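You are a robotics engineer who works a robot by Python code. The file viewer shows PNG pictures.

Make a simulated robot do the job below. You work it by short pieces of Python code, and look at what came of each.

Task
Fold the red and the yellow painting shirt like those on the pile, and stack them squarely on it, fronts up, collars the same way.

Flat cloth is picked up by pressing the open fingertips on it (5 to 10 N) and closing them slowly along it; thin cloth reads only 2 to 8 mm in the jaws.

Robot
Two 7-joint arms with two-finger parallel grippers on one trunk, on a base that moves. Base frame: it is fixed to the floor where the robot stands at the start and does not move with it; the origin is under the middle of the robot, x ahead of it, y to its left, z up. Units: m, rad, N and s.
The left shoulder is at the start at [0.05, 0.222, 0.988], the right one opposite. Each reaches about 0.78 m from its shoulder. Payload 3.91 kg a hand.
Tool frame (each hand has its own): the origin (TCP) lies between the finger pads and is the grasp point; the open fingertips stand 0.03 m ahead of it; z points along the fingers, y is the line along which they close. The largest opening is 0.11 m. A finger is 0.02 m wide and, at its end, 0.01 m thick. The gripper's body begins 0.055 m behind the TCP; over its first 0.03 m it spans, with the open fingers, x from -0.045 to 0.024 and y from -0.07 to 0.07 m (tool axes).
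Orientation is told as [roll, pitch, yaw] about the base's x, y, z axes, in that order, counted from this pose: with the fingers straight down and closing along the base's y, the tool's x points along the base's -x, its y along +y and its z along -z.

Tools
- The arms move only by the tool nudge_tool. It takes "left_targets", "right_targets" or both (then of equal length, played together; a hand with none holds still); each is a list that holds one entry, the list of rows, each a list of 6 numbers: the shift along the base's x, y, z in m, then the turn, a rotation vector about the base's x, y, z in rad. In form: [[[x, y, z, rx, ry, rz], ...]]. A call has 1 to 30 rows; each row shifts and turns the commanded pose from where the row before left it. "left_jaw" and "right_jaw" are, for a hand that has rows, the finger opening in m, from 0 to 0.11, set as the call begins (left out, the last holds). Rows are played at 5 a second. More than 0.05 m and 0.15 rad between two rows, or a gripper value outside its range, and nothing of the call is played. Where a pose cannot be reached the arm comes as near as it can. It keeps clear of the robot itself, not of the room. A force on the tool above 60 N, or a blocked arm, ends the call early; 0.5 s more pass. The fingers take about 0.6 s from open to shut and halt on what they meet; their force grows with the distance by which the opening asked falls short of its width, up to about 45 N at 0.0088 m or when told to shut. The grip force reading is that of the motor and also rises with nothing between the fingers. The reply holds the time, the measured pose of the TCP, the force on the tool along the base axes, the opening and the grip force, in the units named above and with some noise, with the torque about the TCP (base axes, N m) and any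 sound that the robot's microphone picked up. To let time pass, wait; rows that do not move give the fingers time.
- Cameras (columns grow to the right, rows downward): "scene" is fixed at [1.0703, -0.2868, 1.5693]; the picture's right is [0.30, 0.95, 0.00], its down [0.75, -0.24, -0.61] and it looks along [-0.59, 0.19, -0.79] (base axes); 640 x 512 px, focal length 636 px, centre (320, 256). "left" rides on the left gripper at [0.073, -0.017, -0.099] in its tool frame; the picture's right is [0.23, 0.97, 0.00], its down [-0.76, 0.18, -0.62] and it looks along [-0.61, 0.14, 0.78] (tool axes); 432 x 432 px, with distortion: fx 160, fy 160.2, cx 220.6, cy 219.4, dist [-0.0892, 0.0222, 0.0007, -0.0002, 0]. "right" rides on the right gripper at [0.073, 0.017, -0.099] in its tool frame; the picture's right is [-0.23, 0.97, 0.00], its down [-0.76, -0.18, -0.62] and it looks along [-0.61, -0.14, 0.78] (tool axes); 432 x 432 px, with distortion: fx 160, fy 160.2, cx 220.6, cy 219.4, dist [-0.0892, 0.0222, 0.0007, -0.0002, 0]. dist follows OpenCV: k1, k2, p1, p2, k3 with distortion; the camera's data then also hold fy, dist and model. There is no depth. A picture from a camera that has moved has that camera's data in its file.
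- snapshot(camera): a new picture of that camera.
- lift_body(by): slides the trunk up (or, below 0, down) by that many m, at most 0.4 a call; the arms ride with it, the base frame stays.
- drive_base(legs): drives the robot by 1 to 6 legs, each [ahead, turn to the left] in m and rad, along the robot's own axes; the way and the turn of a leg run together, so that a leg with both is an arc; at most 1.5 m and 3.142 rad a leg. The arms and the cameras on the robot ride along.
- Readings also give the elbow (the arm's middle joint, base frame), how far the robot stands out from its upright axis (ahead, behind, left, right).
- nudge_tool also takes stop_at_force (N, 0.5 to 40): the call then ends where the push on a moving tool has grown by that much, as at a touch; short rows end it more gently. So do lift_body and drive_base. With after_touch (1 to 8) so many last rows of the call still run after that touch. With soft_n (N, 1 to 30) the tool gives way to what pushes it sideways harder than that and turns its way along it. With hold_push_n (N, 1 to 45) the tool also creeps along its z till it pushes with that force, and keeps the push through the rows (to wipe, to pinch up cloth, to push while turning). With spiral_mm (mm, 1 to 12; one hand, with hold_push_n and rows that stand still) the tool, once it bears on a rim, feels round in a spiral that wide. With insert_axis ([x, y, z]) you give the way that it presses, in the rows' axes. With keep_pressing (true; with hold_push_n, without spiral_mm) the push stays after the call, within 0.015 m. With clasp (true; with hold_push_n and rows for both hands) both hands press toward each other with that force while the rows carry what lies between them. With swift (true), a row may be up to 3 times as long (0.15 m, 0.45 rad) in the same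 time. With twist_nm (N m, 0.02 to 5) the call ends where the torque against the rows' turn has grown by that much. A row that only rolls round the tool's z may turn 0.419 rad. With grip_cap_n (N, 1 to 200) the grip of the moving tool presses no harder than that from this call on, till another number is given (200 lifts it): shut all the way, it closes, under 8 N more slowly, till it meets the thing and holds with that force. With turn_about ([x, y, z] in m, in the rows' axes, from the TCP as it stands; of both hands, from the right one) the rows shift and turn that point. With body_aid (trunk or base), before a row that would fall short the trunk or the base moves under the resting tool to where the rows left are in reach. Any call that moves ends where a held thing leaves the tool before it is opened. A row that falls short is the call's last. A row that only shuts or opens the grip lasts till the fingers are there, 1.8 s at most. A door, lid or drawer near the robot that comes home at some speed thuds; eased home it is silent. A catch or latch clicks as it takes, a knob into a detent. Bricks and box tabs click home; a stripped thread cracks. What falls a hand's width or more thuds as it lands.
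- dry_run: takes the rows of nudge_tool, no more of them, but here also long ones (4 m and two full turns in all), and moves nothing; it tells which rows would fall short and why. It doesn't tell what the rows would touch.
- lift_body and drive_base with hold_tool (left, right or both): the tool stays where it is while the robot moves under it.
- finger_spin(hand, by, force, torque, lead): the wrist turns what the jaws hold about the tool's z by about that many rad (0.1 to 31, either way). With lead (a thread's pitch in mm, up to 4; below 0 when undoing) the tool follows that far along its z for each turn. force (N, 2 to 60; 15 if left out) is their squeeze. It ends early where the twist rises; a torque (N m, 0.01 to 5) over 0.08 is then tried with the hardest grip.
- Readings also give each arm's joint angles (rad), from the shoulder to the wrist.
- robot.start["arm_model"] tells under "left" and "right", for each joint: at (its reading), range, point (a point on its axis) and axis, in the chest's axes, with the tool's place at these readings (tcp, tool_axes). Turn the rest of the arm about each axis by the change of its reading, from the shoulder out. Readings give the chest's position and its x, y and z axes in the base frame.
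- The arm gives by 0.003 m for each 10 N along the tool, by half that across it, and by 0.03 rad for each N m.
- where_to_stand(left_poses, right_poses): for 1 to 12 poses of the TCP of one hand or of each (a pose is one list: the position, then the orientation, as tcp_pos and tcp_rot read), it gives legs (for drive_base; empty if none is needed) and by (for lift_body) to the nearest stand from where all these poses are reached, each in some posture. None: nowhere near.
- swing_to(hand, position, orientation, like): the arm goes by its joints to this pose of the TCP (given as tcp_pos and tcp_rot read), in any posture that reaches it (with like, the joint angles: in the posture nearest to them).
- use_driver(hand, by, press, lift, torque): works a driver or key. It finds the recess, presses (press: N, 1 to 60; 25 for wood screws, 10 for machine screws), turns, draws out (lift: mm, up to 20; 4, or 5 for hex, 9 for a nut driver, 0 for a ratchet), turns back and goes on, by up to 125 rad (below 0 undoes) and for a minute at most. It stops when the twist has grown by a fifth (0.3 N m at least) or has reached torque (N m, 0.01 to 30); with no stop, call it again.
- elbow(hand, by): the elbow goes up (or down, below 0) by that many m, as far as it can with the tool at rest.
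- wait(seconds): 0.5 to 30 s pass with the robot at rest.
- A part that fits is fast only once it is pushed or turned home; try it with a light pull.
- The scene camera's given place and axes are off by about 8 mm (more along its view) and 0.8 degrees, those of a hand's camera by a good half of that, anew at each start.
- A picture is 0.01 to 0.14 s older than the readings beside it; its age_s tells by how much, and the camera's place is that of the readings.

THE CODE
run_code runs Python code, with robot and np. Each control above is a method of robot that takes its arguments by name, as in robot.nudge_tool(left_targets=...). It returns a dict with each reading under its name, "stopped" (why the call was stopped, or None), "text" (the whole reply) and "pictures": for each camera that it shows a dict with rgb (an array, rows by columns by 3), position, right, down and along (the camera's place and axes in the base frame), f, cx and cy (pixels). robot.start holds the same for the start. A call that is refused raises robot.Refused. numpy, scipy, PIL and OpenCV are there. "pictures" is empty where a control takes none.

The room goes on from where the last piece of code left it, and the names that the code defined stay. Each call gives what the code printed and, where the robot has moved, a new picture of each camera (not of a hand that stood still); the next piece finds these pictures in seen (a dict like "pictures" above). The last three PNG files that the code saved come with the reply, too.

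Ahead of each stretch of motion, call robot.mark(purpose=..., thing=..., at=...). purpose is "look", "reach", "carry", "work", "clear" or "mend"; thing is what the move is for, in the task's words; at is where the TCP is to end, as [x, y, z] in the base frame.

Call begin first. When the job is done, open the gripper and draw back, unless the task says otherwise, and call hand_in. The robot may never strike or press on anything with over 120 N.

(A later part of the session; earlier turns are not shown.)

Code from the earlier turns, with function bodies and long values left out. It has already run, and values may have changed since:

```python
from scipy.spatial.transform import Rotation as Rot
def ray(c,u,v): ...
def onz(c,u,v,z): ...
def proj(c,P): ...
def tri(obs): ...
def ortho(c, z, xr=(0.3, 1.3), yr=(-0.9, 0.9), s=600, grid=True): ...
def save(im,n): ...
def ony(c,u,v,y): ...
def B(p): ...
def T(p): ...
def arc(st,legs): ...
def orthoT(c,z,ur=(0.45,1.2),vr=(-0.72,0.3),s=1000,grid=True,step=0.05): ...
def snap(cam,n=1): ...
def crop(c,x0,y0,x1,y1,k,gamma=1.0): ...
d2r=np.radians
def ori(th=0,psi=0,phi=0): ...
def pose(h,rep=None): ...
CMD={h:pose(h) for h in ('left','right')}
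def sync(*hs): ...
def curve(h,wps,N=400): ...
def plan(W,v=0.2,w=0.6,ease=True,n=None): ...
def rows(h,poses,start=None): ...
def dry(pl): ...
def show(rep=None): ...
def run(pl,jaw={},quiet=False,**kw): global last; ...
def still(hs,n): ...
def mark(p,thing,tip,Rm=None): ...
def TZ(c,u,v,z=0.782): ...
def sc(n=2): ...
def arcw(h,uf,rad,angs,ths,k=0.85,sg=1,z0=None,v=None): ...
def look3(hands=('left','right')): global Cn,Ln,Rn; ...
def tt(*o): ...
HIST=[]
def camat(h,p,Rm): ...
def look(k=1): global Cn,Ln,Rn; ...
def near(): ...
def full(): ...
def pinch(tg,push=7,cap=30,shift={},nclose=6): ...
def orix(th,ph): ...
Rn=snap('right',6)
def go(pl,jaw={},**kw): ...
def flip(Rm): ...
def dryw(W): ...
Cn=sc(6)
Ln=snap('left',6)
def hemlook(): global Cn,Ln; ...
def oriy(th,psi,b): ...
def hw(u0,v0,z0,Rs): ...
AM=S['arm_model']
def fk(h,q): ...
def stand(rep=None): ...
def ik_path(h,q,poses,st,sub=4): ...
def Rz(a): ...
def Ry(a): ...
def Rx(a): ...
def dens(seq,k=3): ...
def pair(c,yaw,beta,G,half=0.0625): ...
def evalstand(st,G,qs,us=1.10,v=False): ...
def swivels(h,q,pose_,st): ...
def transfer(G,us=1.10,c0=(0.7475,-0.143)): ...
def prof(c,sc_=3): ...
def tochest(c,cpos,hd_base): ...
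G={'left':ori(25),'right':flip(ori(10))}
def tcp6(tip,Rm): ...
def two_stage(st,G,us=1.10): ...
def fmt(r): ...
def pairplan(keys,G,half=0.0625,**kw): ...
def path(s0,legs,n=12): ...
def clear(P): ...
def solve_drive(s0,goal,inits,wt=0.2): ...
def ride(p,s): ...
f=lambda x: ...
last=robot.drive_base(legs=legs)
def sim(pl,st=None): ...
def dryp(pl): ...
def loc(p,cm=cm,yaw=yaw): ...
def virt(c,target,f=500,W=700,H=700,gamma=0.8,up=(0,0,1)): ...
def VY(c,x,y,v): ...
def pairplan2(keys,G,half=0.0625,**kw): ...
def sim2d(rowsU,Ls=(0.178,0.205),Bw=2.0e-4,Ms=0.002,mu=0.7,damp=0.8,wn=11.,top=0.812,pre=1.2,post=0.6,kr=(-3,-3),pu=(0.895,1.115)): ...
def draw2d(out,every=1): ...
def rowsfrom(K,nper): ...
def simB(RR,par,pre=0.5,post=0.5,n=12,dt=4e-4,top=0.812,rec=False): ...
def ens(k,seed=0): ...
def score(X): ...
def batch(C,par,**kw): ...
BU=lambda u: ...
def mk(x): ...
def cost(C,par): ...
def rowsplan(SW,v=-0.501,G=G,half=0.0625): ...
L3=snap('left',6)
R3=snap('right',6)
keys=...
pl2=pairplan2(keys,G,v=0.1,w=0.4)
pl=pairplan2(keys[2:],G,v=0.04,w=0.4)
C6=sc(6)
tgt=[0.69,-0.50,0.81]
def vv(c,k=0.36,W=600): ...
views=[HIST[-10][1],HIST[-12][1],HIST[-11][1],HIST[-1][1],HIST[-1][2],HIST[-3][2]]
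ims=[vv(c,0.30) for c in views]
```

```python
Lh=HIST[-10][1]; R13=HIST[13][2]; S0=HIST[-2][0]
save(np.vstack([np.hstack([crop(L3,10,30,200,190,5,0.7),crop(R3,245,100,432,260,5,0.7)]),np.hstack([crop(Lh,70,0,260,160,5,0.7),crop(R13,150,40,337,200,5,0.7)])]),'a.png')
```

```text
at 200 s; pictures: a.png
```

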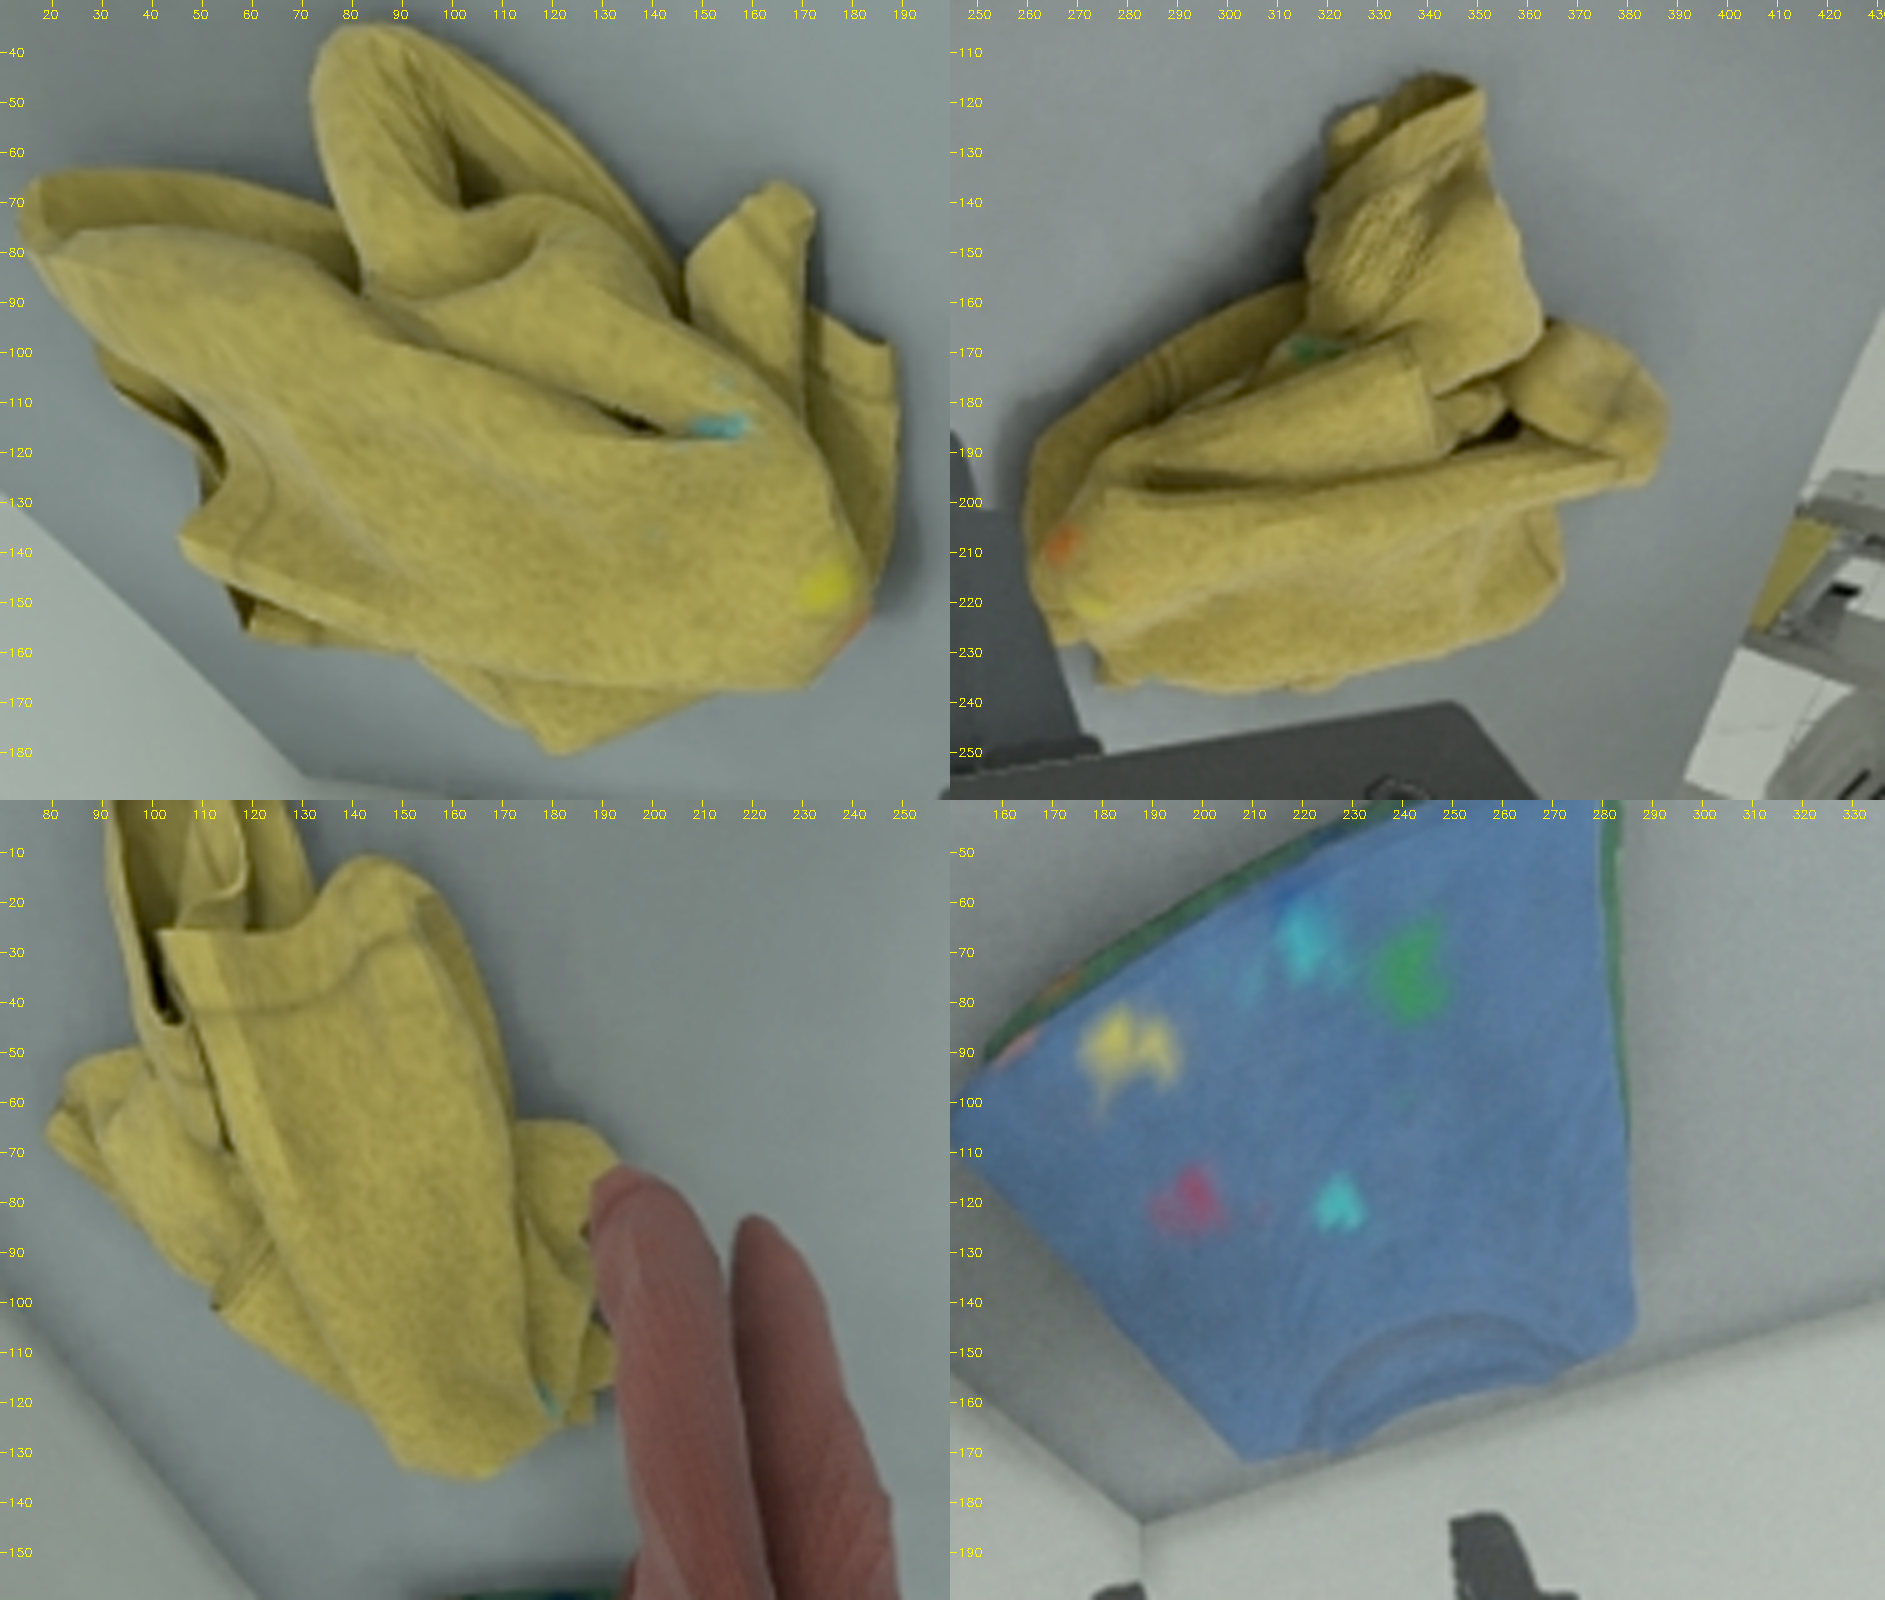

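```python
F={'C':[(C6,88,468),(L3,121,180),(R3,337,167),(Lh,112,101)],
'C-hem':[(C6,116,448),(R3,344,190)],
'B':[(C6,116,395),(L3,46,138),(R3,384,196),(Lh,101,26)],
'A':[(C6,168,387),(L3,14,78),(Lh,145,11)],
'D':[(C6,234,501),(L3,168,66)],
'S1':[(robot.start['pictures']['scene'],45,472),(R3,351,117)],
'yellow splat':[(L3,174,147),(R3,273,221)],
'loop':[(C6,222,434),(L3,80,36)],
'low hem':[(C6,140,387),(Lh,118,17)]}
for k,v in F.items(): print(k,tt(*v))
print('S2',TZ(L3,187,99,0.79).round(3),'seam',TZ(R3,287,175,0.795).round(3),'far corner',TZ(R3,262,190,0.79).round(3))
```

```text
C (array([ 0.702 , -0.5386,  0.8495]), [0.0011, 0.0008, 0.0009, 0.001])
C-hem (array([ 0.6903, -0.5043,  0.8503]), [0.0, 0.0])
B (array([ 0.62  , -0.4859,  0.8416]), [0.0057, 0.0037, 0.007, 0.0046])
A (array([ 0.6156, -0.4322,  0.8114]), [0.0016, 0.0016, 0.001])
D (array([ 0.7765, -0.3979,  0.7815]), [0.0017, 0.0017])
S1 (array([ 0.6569, -0.5923,  0.7918]), [0.0011, 0.0011])
yellow splat (array([ 0.7904, -0.4648,  0.8389]), [0.0007, 0.0007])
loop (array([ 0.7019, -0.3853,  0.8052]), [0.0005, 0.0005])
low hem (array([ 0.614 , -0.4635,  0.8326]), [0.0011, 0.0011])
S2 [ 0.799 -0.426  0.79 ] seam [ 0.754 -0.523  0.795] far corner [ 0.798 -0.503  0.79 ]
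at 200 s; pictures: none, as the robot has not moved
```

```python
RL=CMD['left'][1];RR=CMD['right'][1]
def hor(h,lean,beta,yaw=0):
    "jaws closing along u, camera outward; lean: fingers toward -v; beta: fingers toward +u"
    g=ori(lean) if h=='left' else flip(ori(lean))
    return Rz(yaw-90)@Rx(beta)@g
print(np.abs(hor('left',25,0)-RL).max(),np.abs(hor('right',10,-2)-RR).max())
W={'left':[([0.868,-0.432,0.825],RL),([0.855,-0.39,0.93],hor('left',24,6)),([0.80,-0.17,1.03],hor('left',15,25,-10))],
   'right':[([0.868,-0.557,0.825],RR),([0.86,-0.54,0.93],hor('right',10,4)),([0.84,-0.42,1.03],hor('right',10,25,-10))]}
pl=plan(W,v=0.2,w=0.6);o=sim(pl);print(np.array([x[1][1] for x in o['right']]).round(3));print(dryp(pl))
c,hd=stand(); s0=np.array([c[0],c[1],d2r(hd)]); goal=np.array([0.34,-0.085,0.0])
legs=solve_drive(s0,goal,[np.array([-0.15,-0.3,-0.05,0.8,0.2,-0.3]),np.array([-0.2,0.5,0.2,-0.3]),np.array([-0.2,0.0,0,0.6,0.2,-0.3])],wt=0.35)
P=path(s0,legs);print(np.c_[P[:,:2],np.degrees(P[:,2]),clear(P)].round(3)[::3])
for nm,p in [('Relb',o['right'][-1][1]),('Rtip',pl['right'][-1][0]),('Lelb',o['left'][-1][1])]:
    Q=np.array([ride(p,s) for s in P]); print(nm,Q.min(0).round(3),Q.max(0).round(3),Q[-1].round(3))
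```

```text
2.220446049250313e-16 1.7694179454963432e-16
left max err 0.0002 elbow v min -0.098 z min 1.044 q end [ 1.96  0.83 -1.49  2.07  1.63 -1.4  -0.29]
right max err 0.0003 elbow v min -0.603 z min 1.061 q end [ 1.85  0.47 -1.46  1.6  -1.78  1.74  2.63]
[-0.57  -0.583 -0.591 -0.595 -0.601 -0.603 -0.602 -0.598 -0.592 -0.585 -0.58 ]
every row is in reach
3 0.669 [(np.float64(-0.176), np.float64(-22.4)), (np.float64(-0.077), np.float64(33.9)), (np.float64(0.224), np.float64(1.5))]
2 1.482 [(np.float64(-0.625), np.float64(-65.3)), (np.float64(0.566), np.float64(78.4))]
3 0.669 [(np.float64(-0.176), np.float64(-22.4)), (np.float64(-0.078), np.float64(33.9)), (np.float64(0.225), np.float64(1.5))]
[[  0.334  -0.175 -14.933   0.023]
 [  0.292  -0.161 -20.524   0.049]
 [  0.251  -0.144 -26.114   0.076]
 [  0.212  -0.122 -31.705   0.102]
 [  0.183  -0.103 -32.605   0.13 ]
 [  0.166  -0.093 -24.125   0.166]
 [  0.147  -0.087 -15.645   0.207]
 [  0.128  -0.083  -7.166   0.252]
 [  0.134  -0.083  -1.386   0.265]
 [  0.19   -0.084  -1.008   0.211]
 [  0.246  -0.084  -0.63    0.156]
 [  0.303  -0.085  -0.252   0.101]]
Relb [ 0.245 -0.59 ] [ 0.653 -0.425] [ 0.653 -0.425]
Rtip [ 0.551 -0.517] [ 0.874 -0.209] [ 0.874 -0.209]
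Lelb [0.377 0.097] [0.685 0.342] [0.59  0.342]
at 200 s; pictures: scene
```

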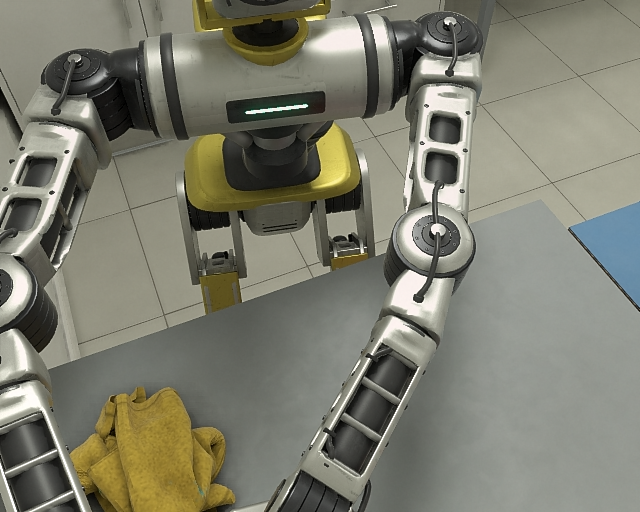

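```python
W={'left':[([0.868,-0.432,0.825],RL),([0.855,-0.39,0.93],hor('left',24,6)),([0.80,-0.17,1.01],hor('left',15,25,-10))],
   'right':[([0.868,-0.557,0.825],RR),([0.86,-0.54,0.93],hor('right',10,5)),([0.85,-0.42,1.01],hor('right',10,28,-10))]}
pl=plan(W,v=0.2,w=0.6);o=sim(pl)
mark('clear','red shirt',*pl['left'][-1])
go(pl,jaw={'left':0.04,'right':0.04})
look(); save(np.hstack([virt(Ln,[1.0,-0.48,0.82],1200),virt(Rn,[1.0,-0.50,0.82],800)]),'a.png')
save(np.hstack([orthoT(c,0.842,(0.86,1.17),(-0.63,-0.37),2400,step=0.025) for c in (Ln,Rn)]),'b.png')
```

```text
left max err 0.0003 elbow v min -0.098 z min 1.043 q end [ 1.93  0.84 -1.52  2.1   1.58 -1.36 -0.27]
right max err 0.0003 elbow v min -0.607 z min 1.06 q end [ 1.81  0.48 -1.48  1.63 -1.86  1.69  2.66]
left tip [ 0.7995 -0.1698  1.0094] err [-0.5  0.2 -0.6] rot err 0.003 F [ 1.8 -0.2 -0.1] gap 0.0403 grip 0.1 elb [0.687 0.186 1.16 ] q [ 1.96  0.84 -1.56  2.11  1.59 -1.33 -0.26]
right tip [ 0.8504 -0.4195  1.0107] err [0.4 0.5 0.7] rot err 0.006 F [ 0.1  1.  -0.2] gap 0.0403 grip 0.1 elb [ 0.576 -0.583  1.147] q [ 1.82  0.48 -1.49  1.64 -1.86  1.68  2.67]
t 202.3 chest [ 0.348 -0.178  1.079] stopped: None ["left joints allow a turn about the tool's z of: [2.618, -3.142]", "right joints allow a turn about the tool's z of: [0.349, -5.585]", 'stops so far: 1']
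at 202 s; pictures: scene, right, left, a.png, b.png
```

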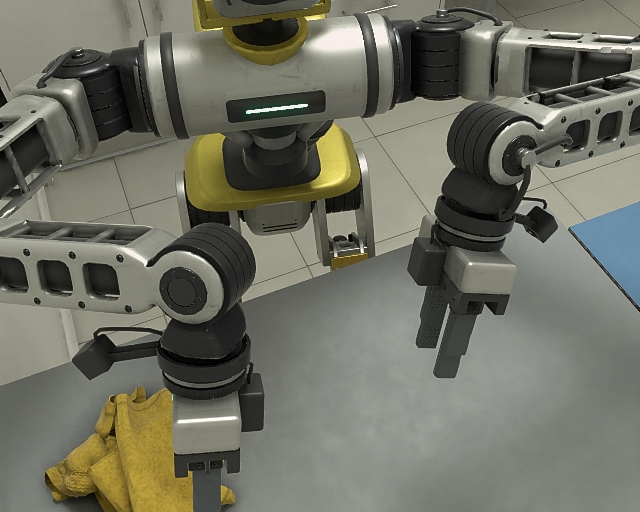

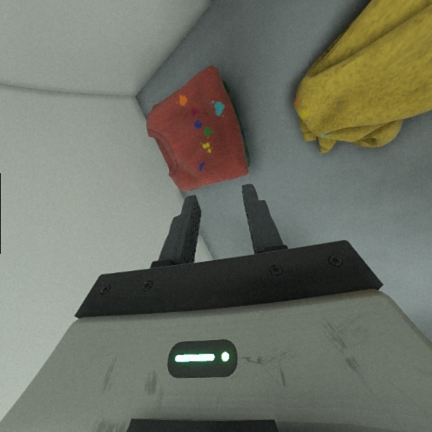

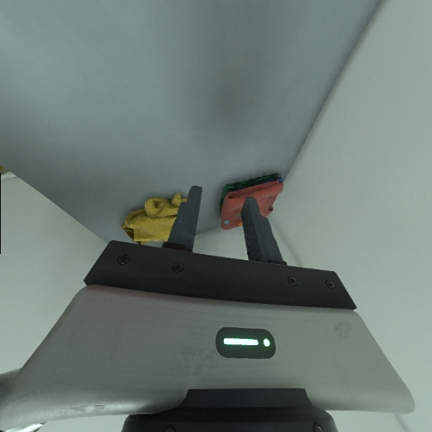

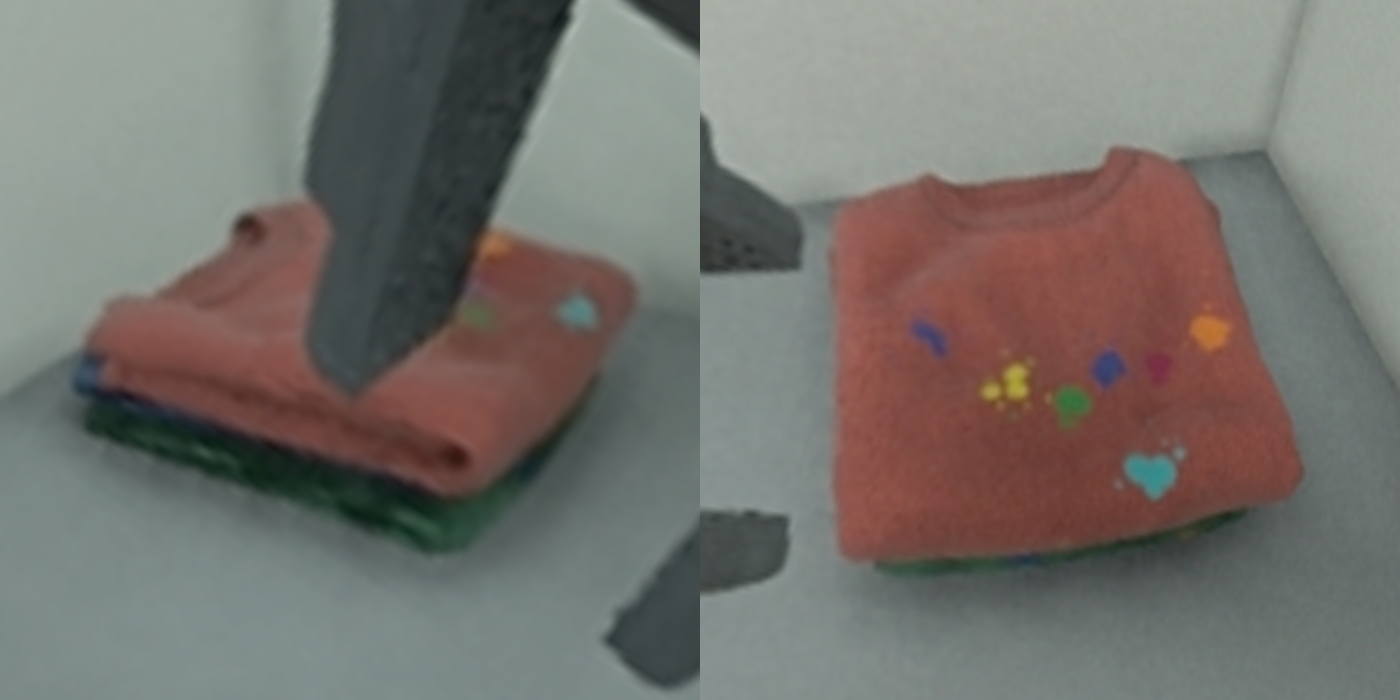

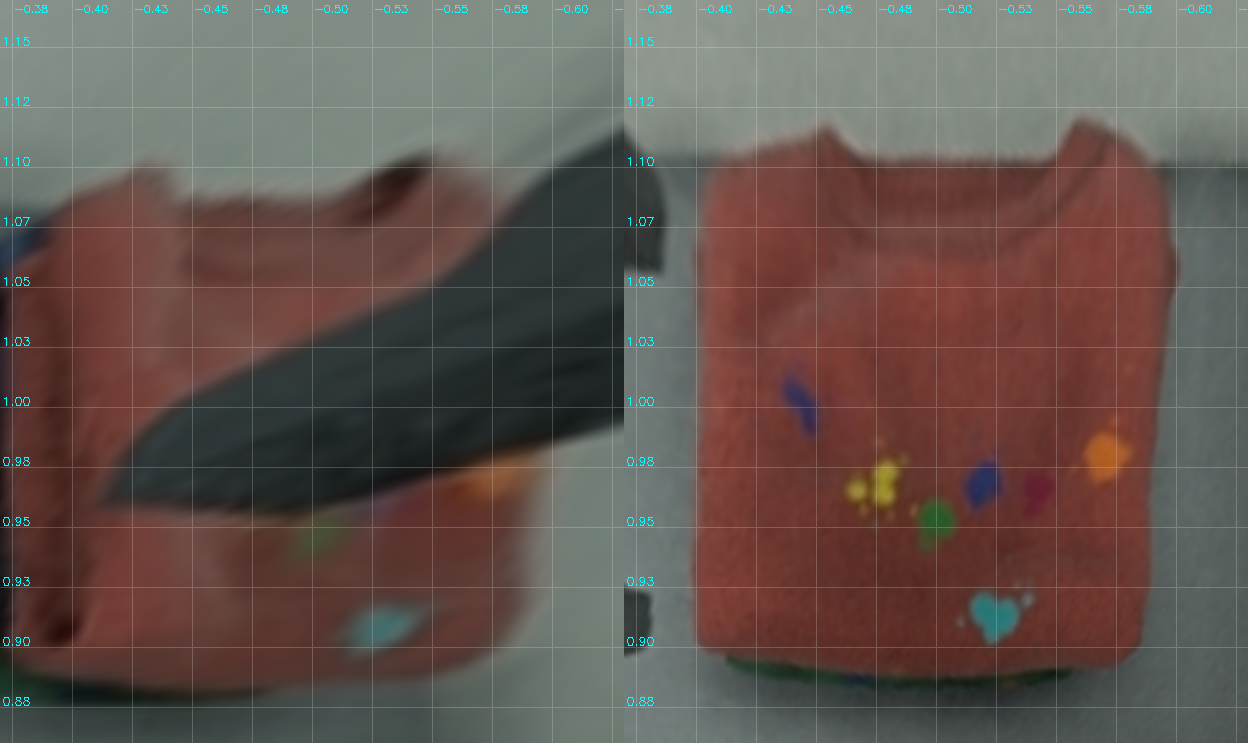

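```python
c,hd=stand(); s0=np.array([c[0],c[1],d2r(hd)]); goal=np.array([0.335,-0.082,0.0])
legs=solve_drive(s0,goal,[np.array([-0.15,-0.3,-0.05,0.8,0.2,-0.3])],wt=0.35)
P=path(s0,legs)
for nm,p in [('Relb',T(last['right_elbow'])),('Rtip',CMD['right'][0])]:
    Q=np.array([ride(p,s) for s in P]); print(nm,Q.min(0).round(3),Q.max(0).round(3),Q[-1].round(3))
mark('reach','yellow shirt',[0.70,-0.53,0.85],hor('right',10,20))
last=robot.drive_base(legs=legs.tolist()); sync(); show(); print(stand())
```

```text
3 0.676 [(np.float64(-0.165), np.float64(-25.0)), (np.float64(-0.098), np.float64(33.0)), (np.float64(0.225), np.float64(5.1))]
Relb [ 0.235 -0.596] [ 0.649 -0.425] [ 0.649 -0.425]
Rtip [ 0.552 -0.539] [ 0.879 -0.204] [ 0.879 -0.204]
left tip [0.7667 0.0173 1.009 ] err [0. 0. 0.] rot err 0.0 F [1.  1.  0.8] gap 0.0403 grip 0.0 elb [0.583 0.341 1.159] q [ 1.96  0.84 -1.56  2.1   1.59 -1.34 -0.26]
right tip [ 0.8677 -0.2172  1.0104] err [0. 0. 0.] rot err 0.0 F [-0.3  1.4 -3.1] gap 0.0403 grip 0.1 elb [ 0.634 -0.434  1.147] q [ 1.82  0.49 -1.49  1.64 -1.86  1.68  2.67]
t 207.0 chest [ 0.327 -0.084  1.079] stopped: None ['stops so far: 1']
(array([ 0.32666947, -0.08430722,  1.079     ]), np.float64(-1.1659888802823075))
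at 207 s; pictures: scene, right, left
```

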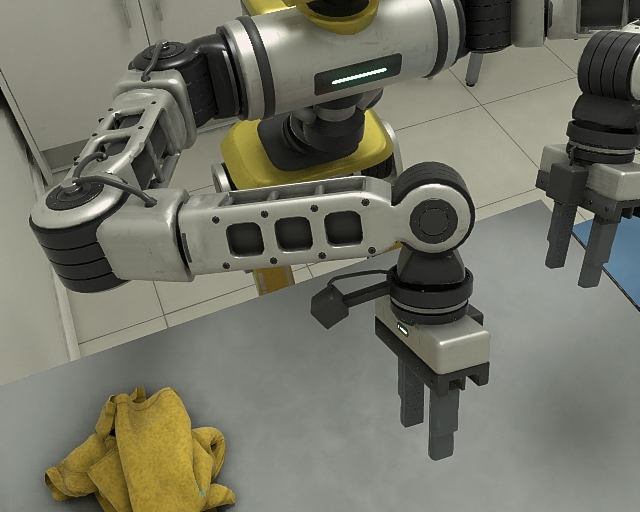

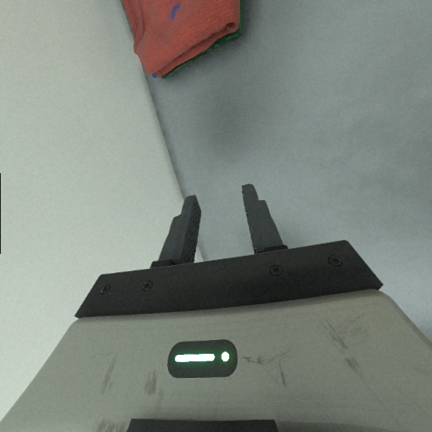

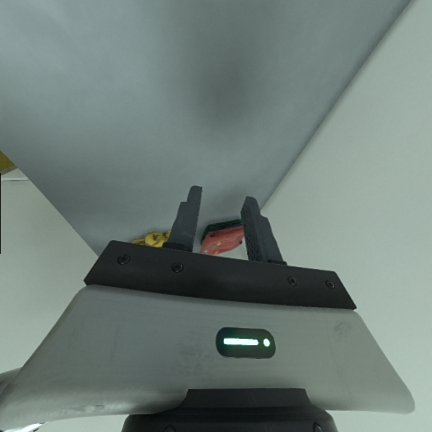

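```python
for lean,be in ((10,10),(10,25),(10,40),(20,25),(20,40),(25,10)):
    Rg=hor('right',lean,be,15)
    pl=plan({'right':[([0.75,-0.44,0.97],Rg),([0.685,-0.522,0.895],Rg),([0.70,-0.528,0.85],Rg)]},v=0.2)
    print(lean,be,end=' ');o=sim(pl)
print(AM['right']['range'])
```

```text
10 10 right max err 0.0002 elbow v min -0.606 z min 1.078 q end [ 1.59  1.57 -1.64  2.03 -1.8   1.39  1.79]
10 25 right max err 0.0002 elbow v min -0.606 z min 1.075 q end [ 1.58  1.76 -1.7   2.16 -1.89  1.07  1.81]
10 40 right max err 0.0003 elbow v min -0.606 z min 1.072 q end [ 1.57  1.93 -1.82  2.23 -2.03  0.71  1.84]
20 25 right max err 0.0002 elbow v min -0.605 z min 1.073 q end [ 1.6   1.73 -1.77  2.27 -2.17  1.17  2.04]
20 40 right max err 0.0001 elbow v min -0.605 z min 1.07 q end [ 1.6   1.89 -1.89  2.34 -2.43  0.84  2.19]
25 10 right max err 0.0002 elbow v min -0.605 z min 1.078 q end [ 1.64  1.52 -1.77  2.18 -2.11  1.49  2.04]
[[-1.15192, 2.96706], [-0.40143, 2.56563], [-2.56563, 2.56563], [0.03491, 2.51327], [-2.86234, 2.86234], [-2.00713, 2.00713], [-3.00197, 3.00197]]
at 207 s; pictures: none, as the robot has not moved
```

```python
Rg=hor('right',10,25,15)
pl=plan({'right':[([0.75,-0.44,0.97],Rg),([0.680,-0.524,0.895],Rg)]},v=0.2)
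mark('reach','yellow shirt (hem corner)',[0.70,-0.528,0.85],Rg)
go(pl,jaw={'right':0.045}); print(last['stands out'])
look(); R3=snap('right',5); save(crop(R3,140,70,350,260,6,0.7),'a.png'); save(virt(R3,[0.70,-0.52,0.83],700,800,800,0.7),'b.png')
```

```text
left tip [0.7671 0.0173 1.0091] err [0.4 0.1 0.1] rot err 0.0 F [1.2 0.8 0.6] gap 0.0403 grip 0.0 elb [0.584 0.341 1.159] q [ 1.96  0.84 -1.56  2.1   1.59 -1.34 -0.26]
right tip [ 0.6804 -0.5241  0.8947] err [ 0.4 -0.1 -0.3] rot err 0.005 F [ 0.7  1.9 -1.9] gap 0.0452 grip 0.1 elb [ 0.307 -0.599  1.075] q [ 1.64  1.84 -1.58  2.24 -1.79  1.22  1.76]
t 209.6 chest [ 0.327 -0.084  1.079] stopped: None ["right joints allow a turn about the tool's z of: [1.222, -4.712]", 'stops so far: 1']
[0.47, 0.29, 0.49, 0.57]
at 210 s; pictures: scene, right, a.png, b.png
```

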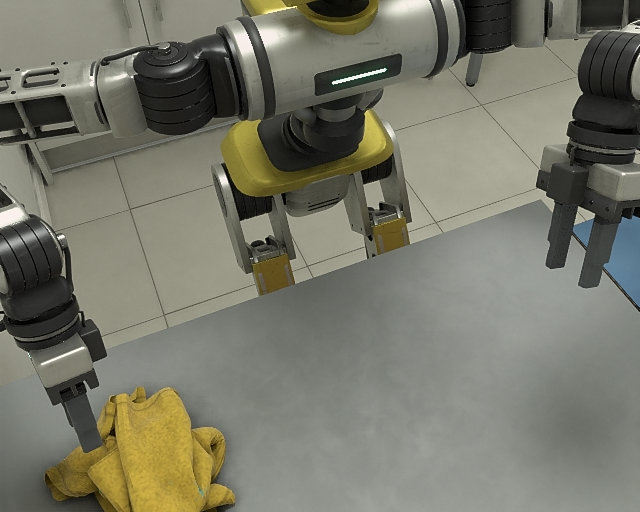

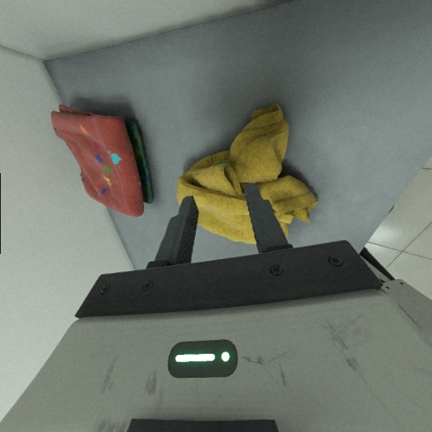

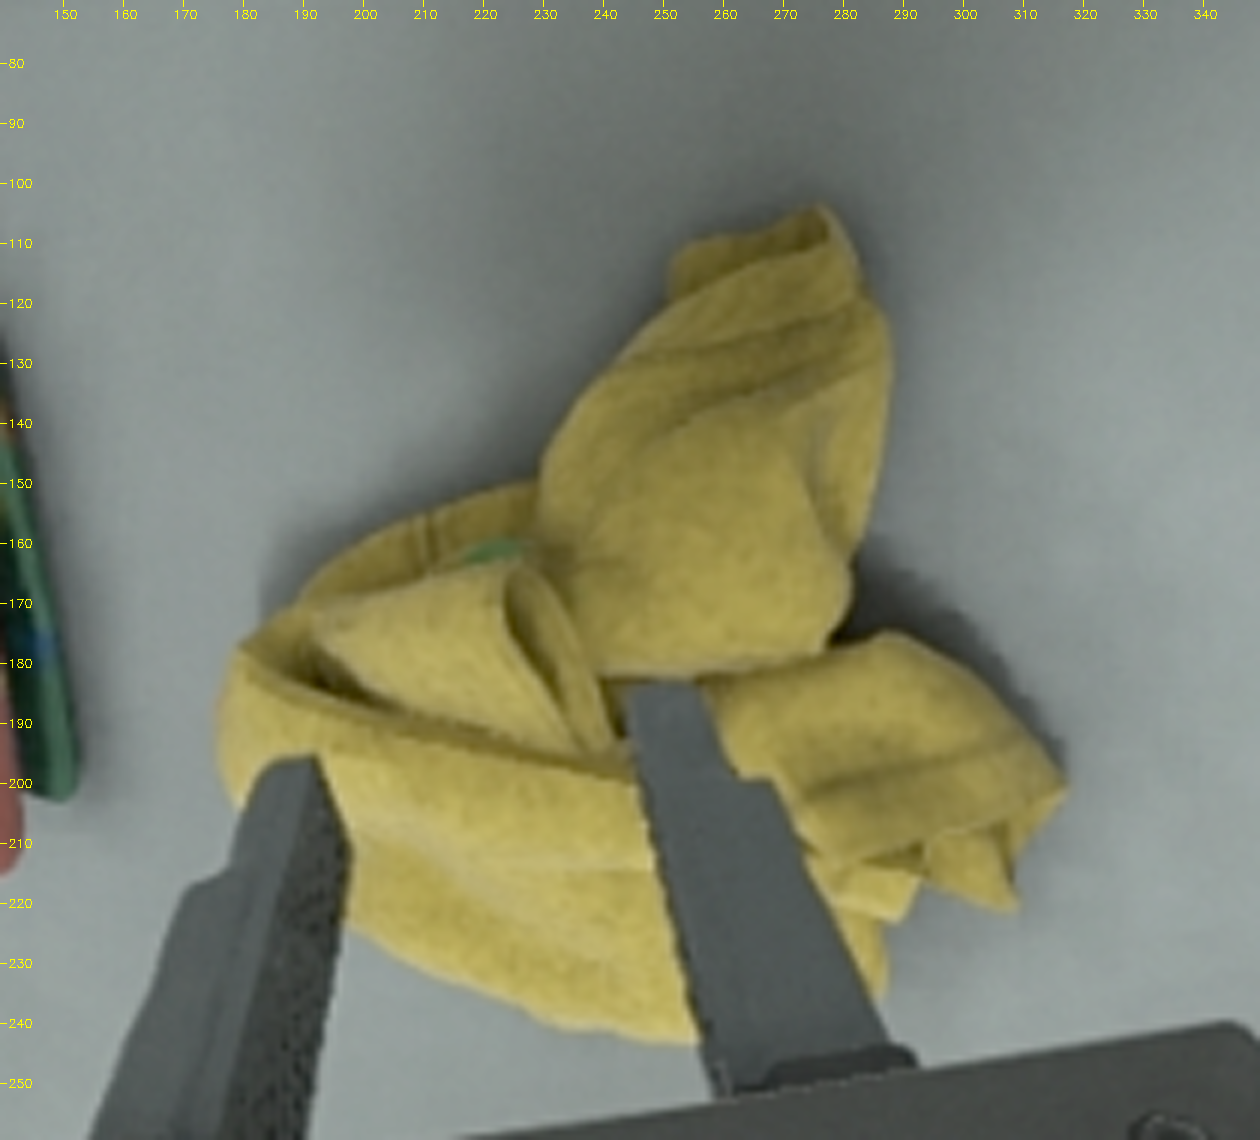

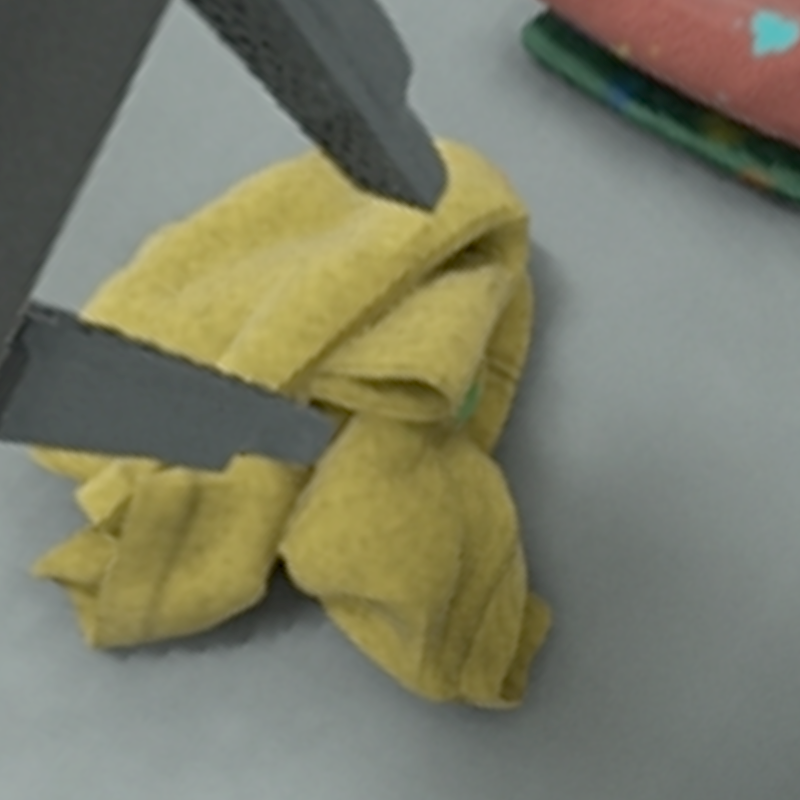

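```python
Ra=HIST[-3][2]; Rb=HIST[-4][2]; Rc_=HIST[-2][2]; La=HIST[-3][1]
print([T(c['position']).round(2) for c in (Ra,Rb,Rc_,La)])
save(np.vstack([np.hstack([crop(Ra,290,110,432,260,6,0.6),crop(Rb,250,120,392,270,6,0.6)]),np.hstack([crop(R3,160,120,302,270,6,0.6),crop(La,20,90,162,240,6,0.6)])]),'a.png')
save(np.hstack([orthoT(c,0.79,(0.58,0.85),(-0.62,-0.37),2400,step=0.025) for c in (Rb,R3,Rc_)]),'b.png')
```

```text
[array([ 0.88, -0.61,  0.95]), array([ 0.83, -0.61,  1.07]), array([ 0.76, -0.45,  1.13]), array([ 0.87, -0.31,  0.89])]
at 210 s; pictures: a.png, b.png
```

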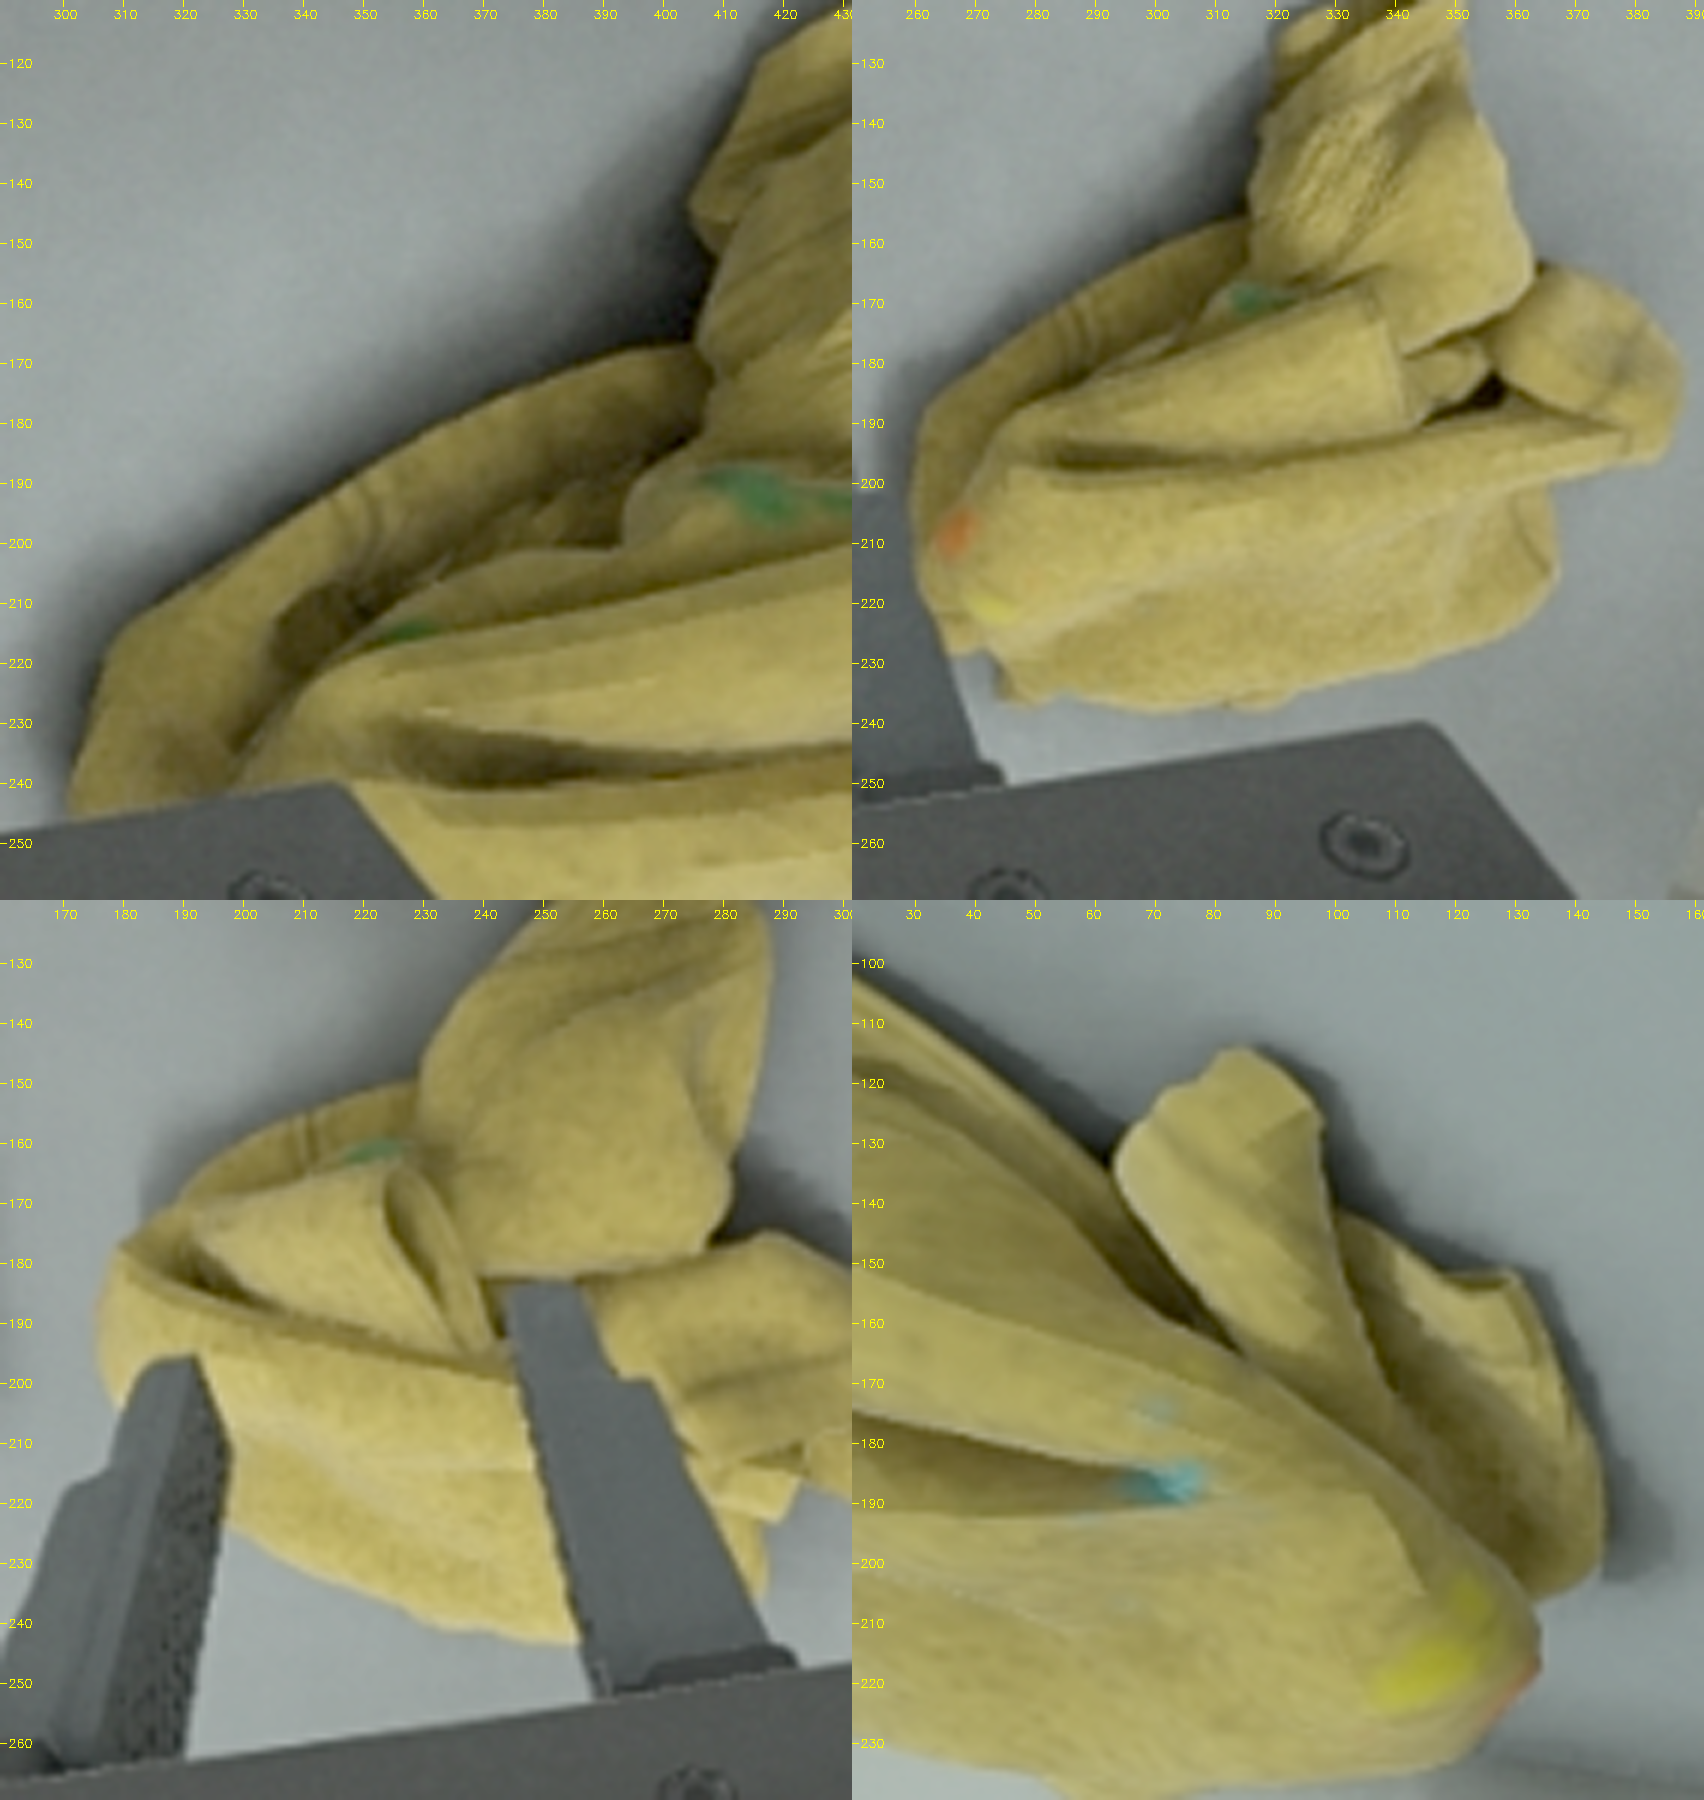

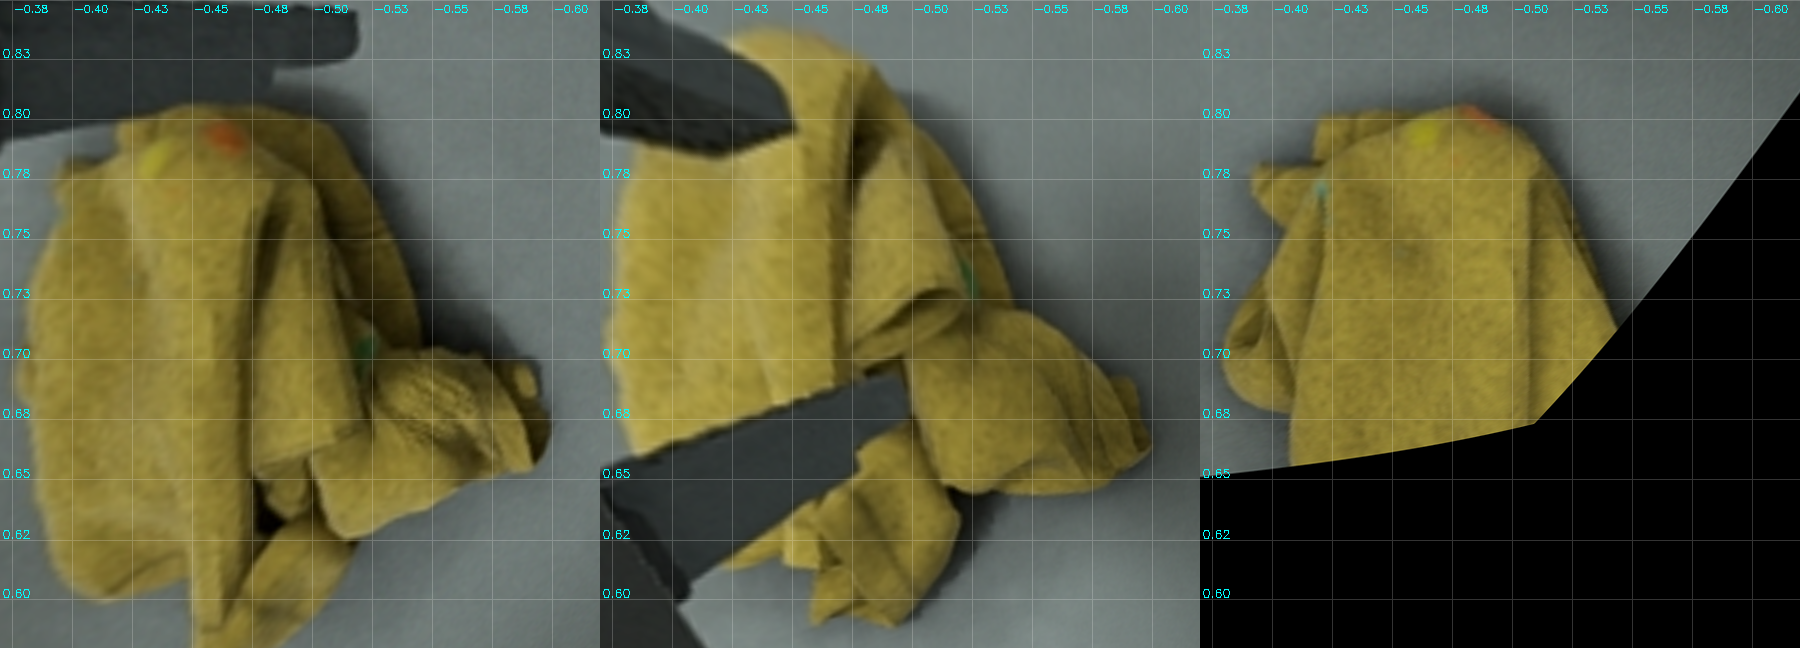

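```python
print(tt((Ra,346,192),(Rb,285,170.5),(R3,209.5,155.5)))
print(tt((Ra,351,198),(Rb,288,174),(R3,210.5,160)))
print('green',tt((Ra,416,192),(Rb,316,169),(R3,222,161)))
print('corner',tt((Ra,308,215),(Rb,261.5,188)))
E=np.array([0.752,-0.532]); nin=np.array([-0.41,0.912])
def ori_n(psi,tilt,lean=0):
    "closing axis at psi; fingers lean by tilt along the +closing axis at psi%180"
    a=np.array([-np.sin(d2r(psi%180)),np.cos(d2r(psi%180)),0]); ax=np.cross([0,0,-1],a)
    b=np.cross(a,[0,0,1])
    return Rot.from_rotvec(ax*d2r(tilt)).as_matrix()@Rot.from_rotvec(np.cross([0,0,-1],b)*d2r(lean)).as_matrix()@ori(0,psi)
Rs=ori_n(204,10,10); print(Rs.round(2))
cen=lambda d,z:[*(E+nin*d),z]
pl=plan({'right':[(cen(-0.022,0.875),ori_n(170,5,15)),(cen(-0.022,0.83),Rs),(cen(-0.015,0.808),Rs)]},v=0.15,w=0.7);o=sim(pl);print(dryp(pl),len(pl['right']))
```

```text
(array([ 0.7558, -0.5294,  0.7878]), [0.0012, 0.0008, 0.0007])
(array([ 0.7521, -0.5234,  0.7916]), [0.0015, 0.0008, 0.001])
green (array([ 0.7176, -0.533 ,  0.8215]), [0.001, 0.0004, 0.0012])
corner (array([ 0.7972, -0.5056,  0.7841]), [0.0009, 0.0009])
[[ 0.91  0.4   0.09]
 [ 0.37 -0.9   0.23]
 [ 0.17 -0.17 -0.97]]
right max err 0.0001 elbow v min -0.606 z min 1.066 q end [ 1.43  1.34 -1.59  1.43 -1.35  1.32 -0.38]
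every row is in reach 17
at 210 s; pictures: scene
```

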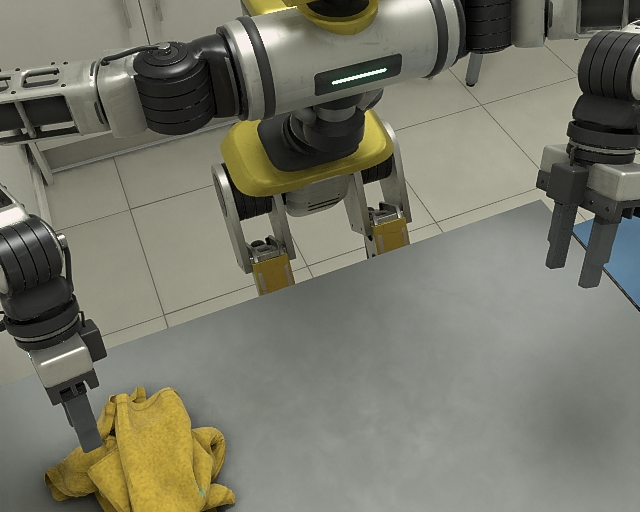

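```python
mark('reach','yellow shirt (shoulder)',cen(0.011,0.787),Rs)
go(pl,jaw={'right':0.034}); print(last['stands out'])
look(); R3=snap('right',5); save(crop(R3,160,100,330,260,7,0.6),'a.png'); save(crop(Cn,30,400,200,512,7,0.8),'b.png')
```

```text
left tip [0.7671 0.0173 1.0092] err [0.4 0.1 0.2] rot err 0.0 F [1.4 0.7 0.2] gap 0.0403 grip 0.1 elb [0.584 0.341 1.159] q [ 1.96  0.84 -1.56  2.1   1.59 -1.34 -0.26]
right tip [ 0.7583 -0.5453  0.8079] err [ 0.2  0.4 -0.1] rot err 0.006 F [0.8 0.7 0. ] gap 0.0343 grip 0.0 elb [ 0.453 -0.595  1.065] q [ 1.4   1.34 -1.55  1.43 -1.36  1.31 -0.38]
t 213.5 chest [ 0.327 -0.084  1.079] stopped: None ["right joints allow a turn about the tool's z of: [3.316, -2.618]", 'stops so far: 1']
[0.52, 0.29, 0.49, 0.56]
at 214 s; pictures: scene, right, a.png, b.png
```

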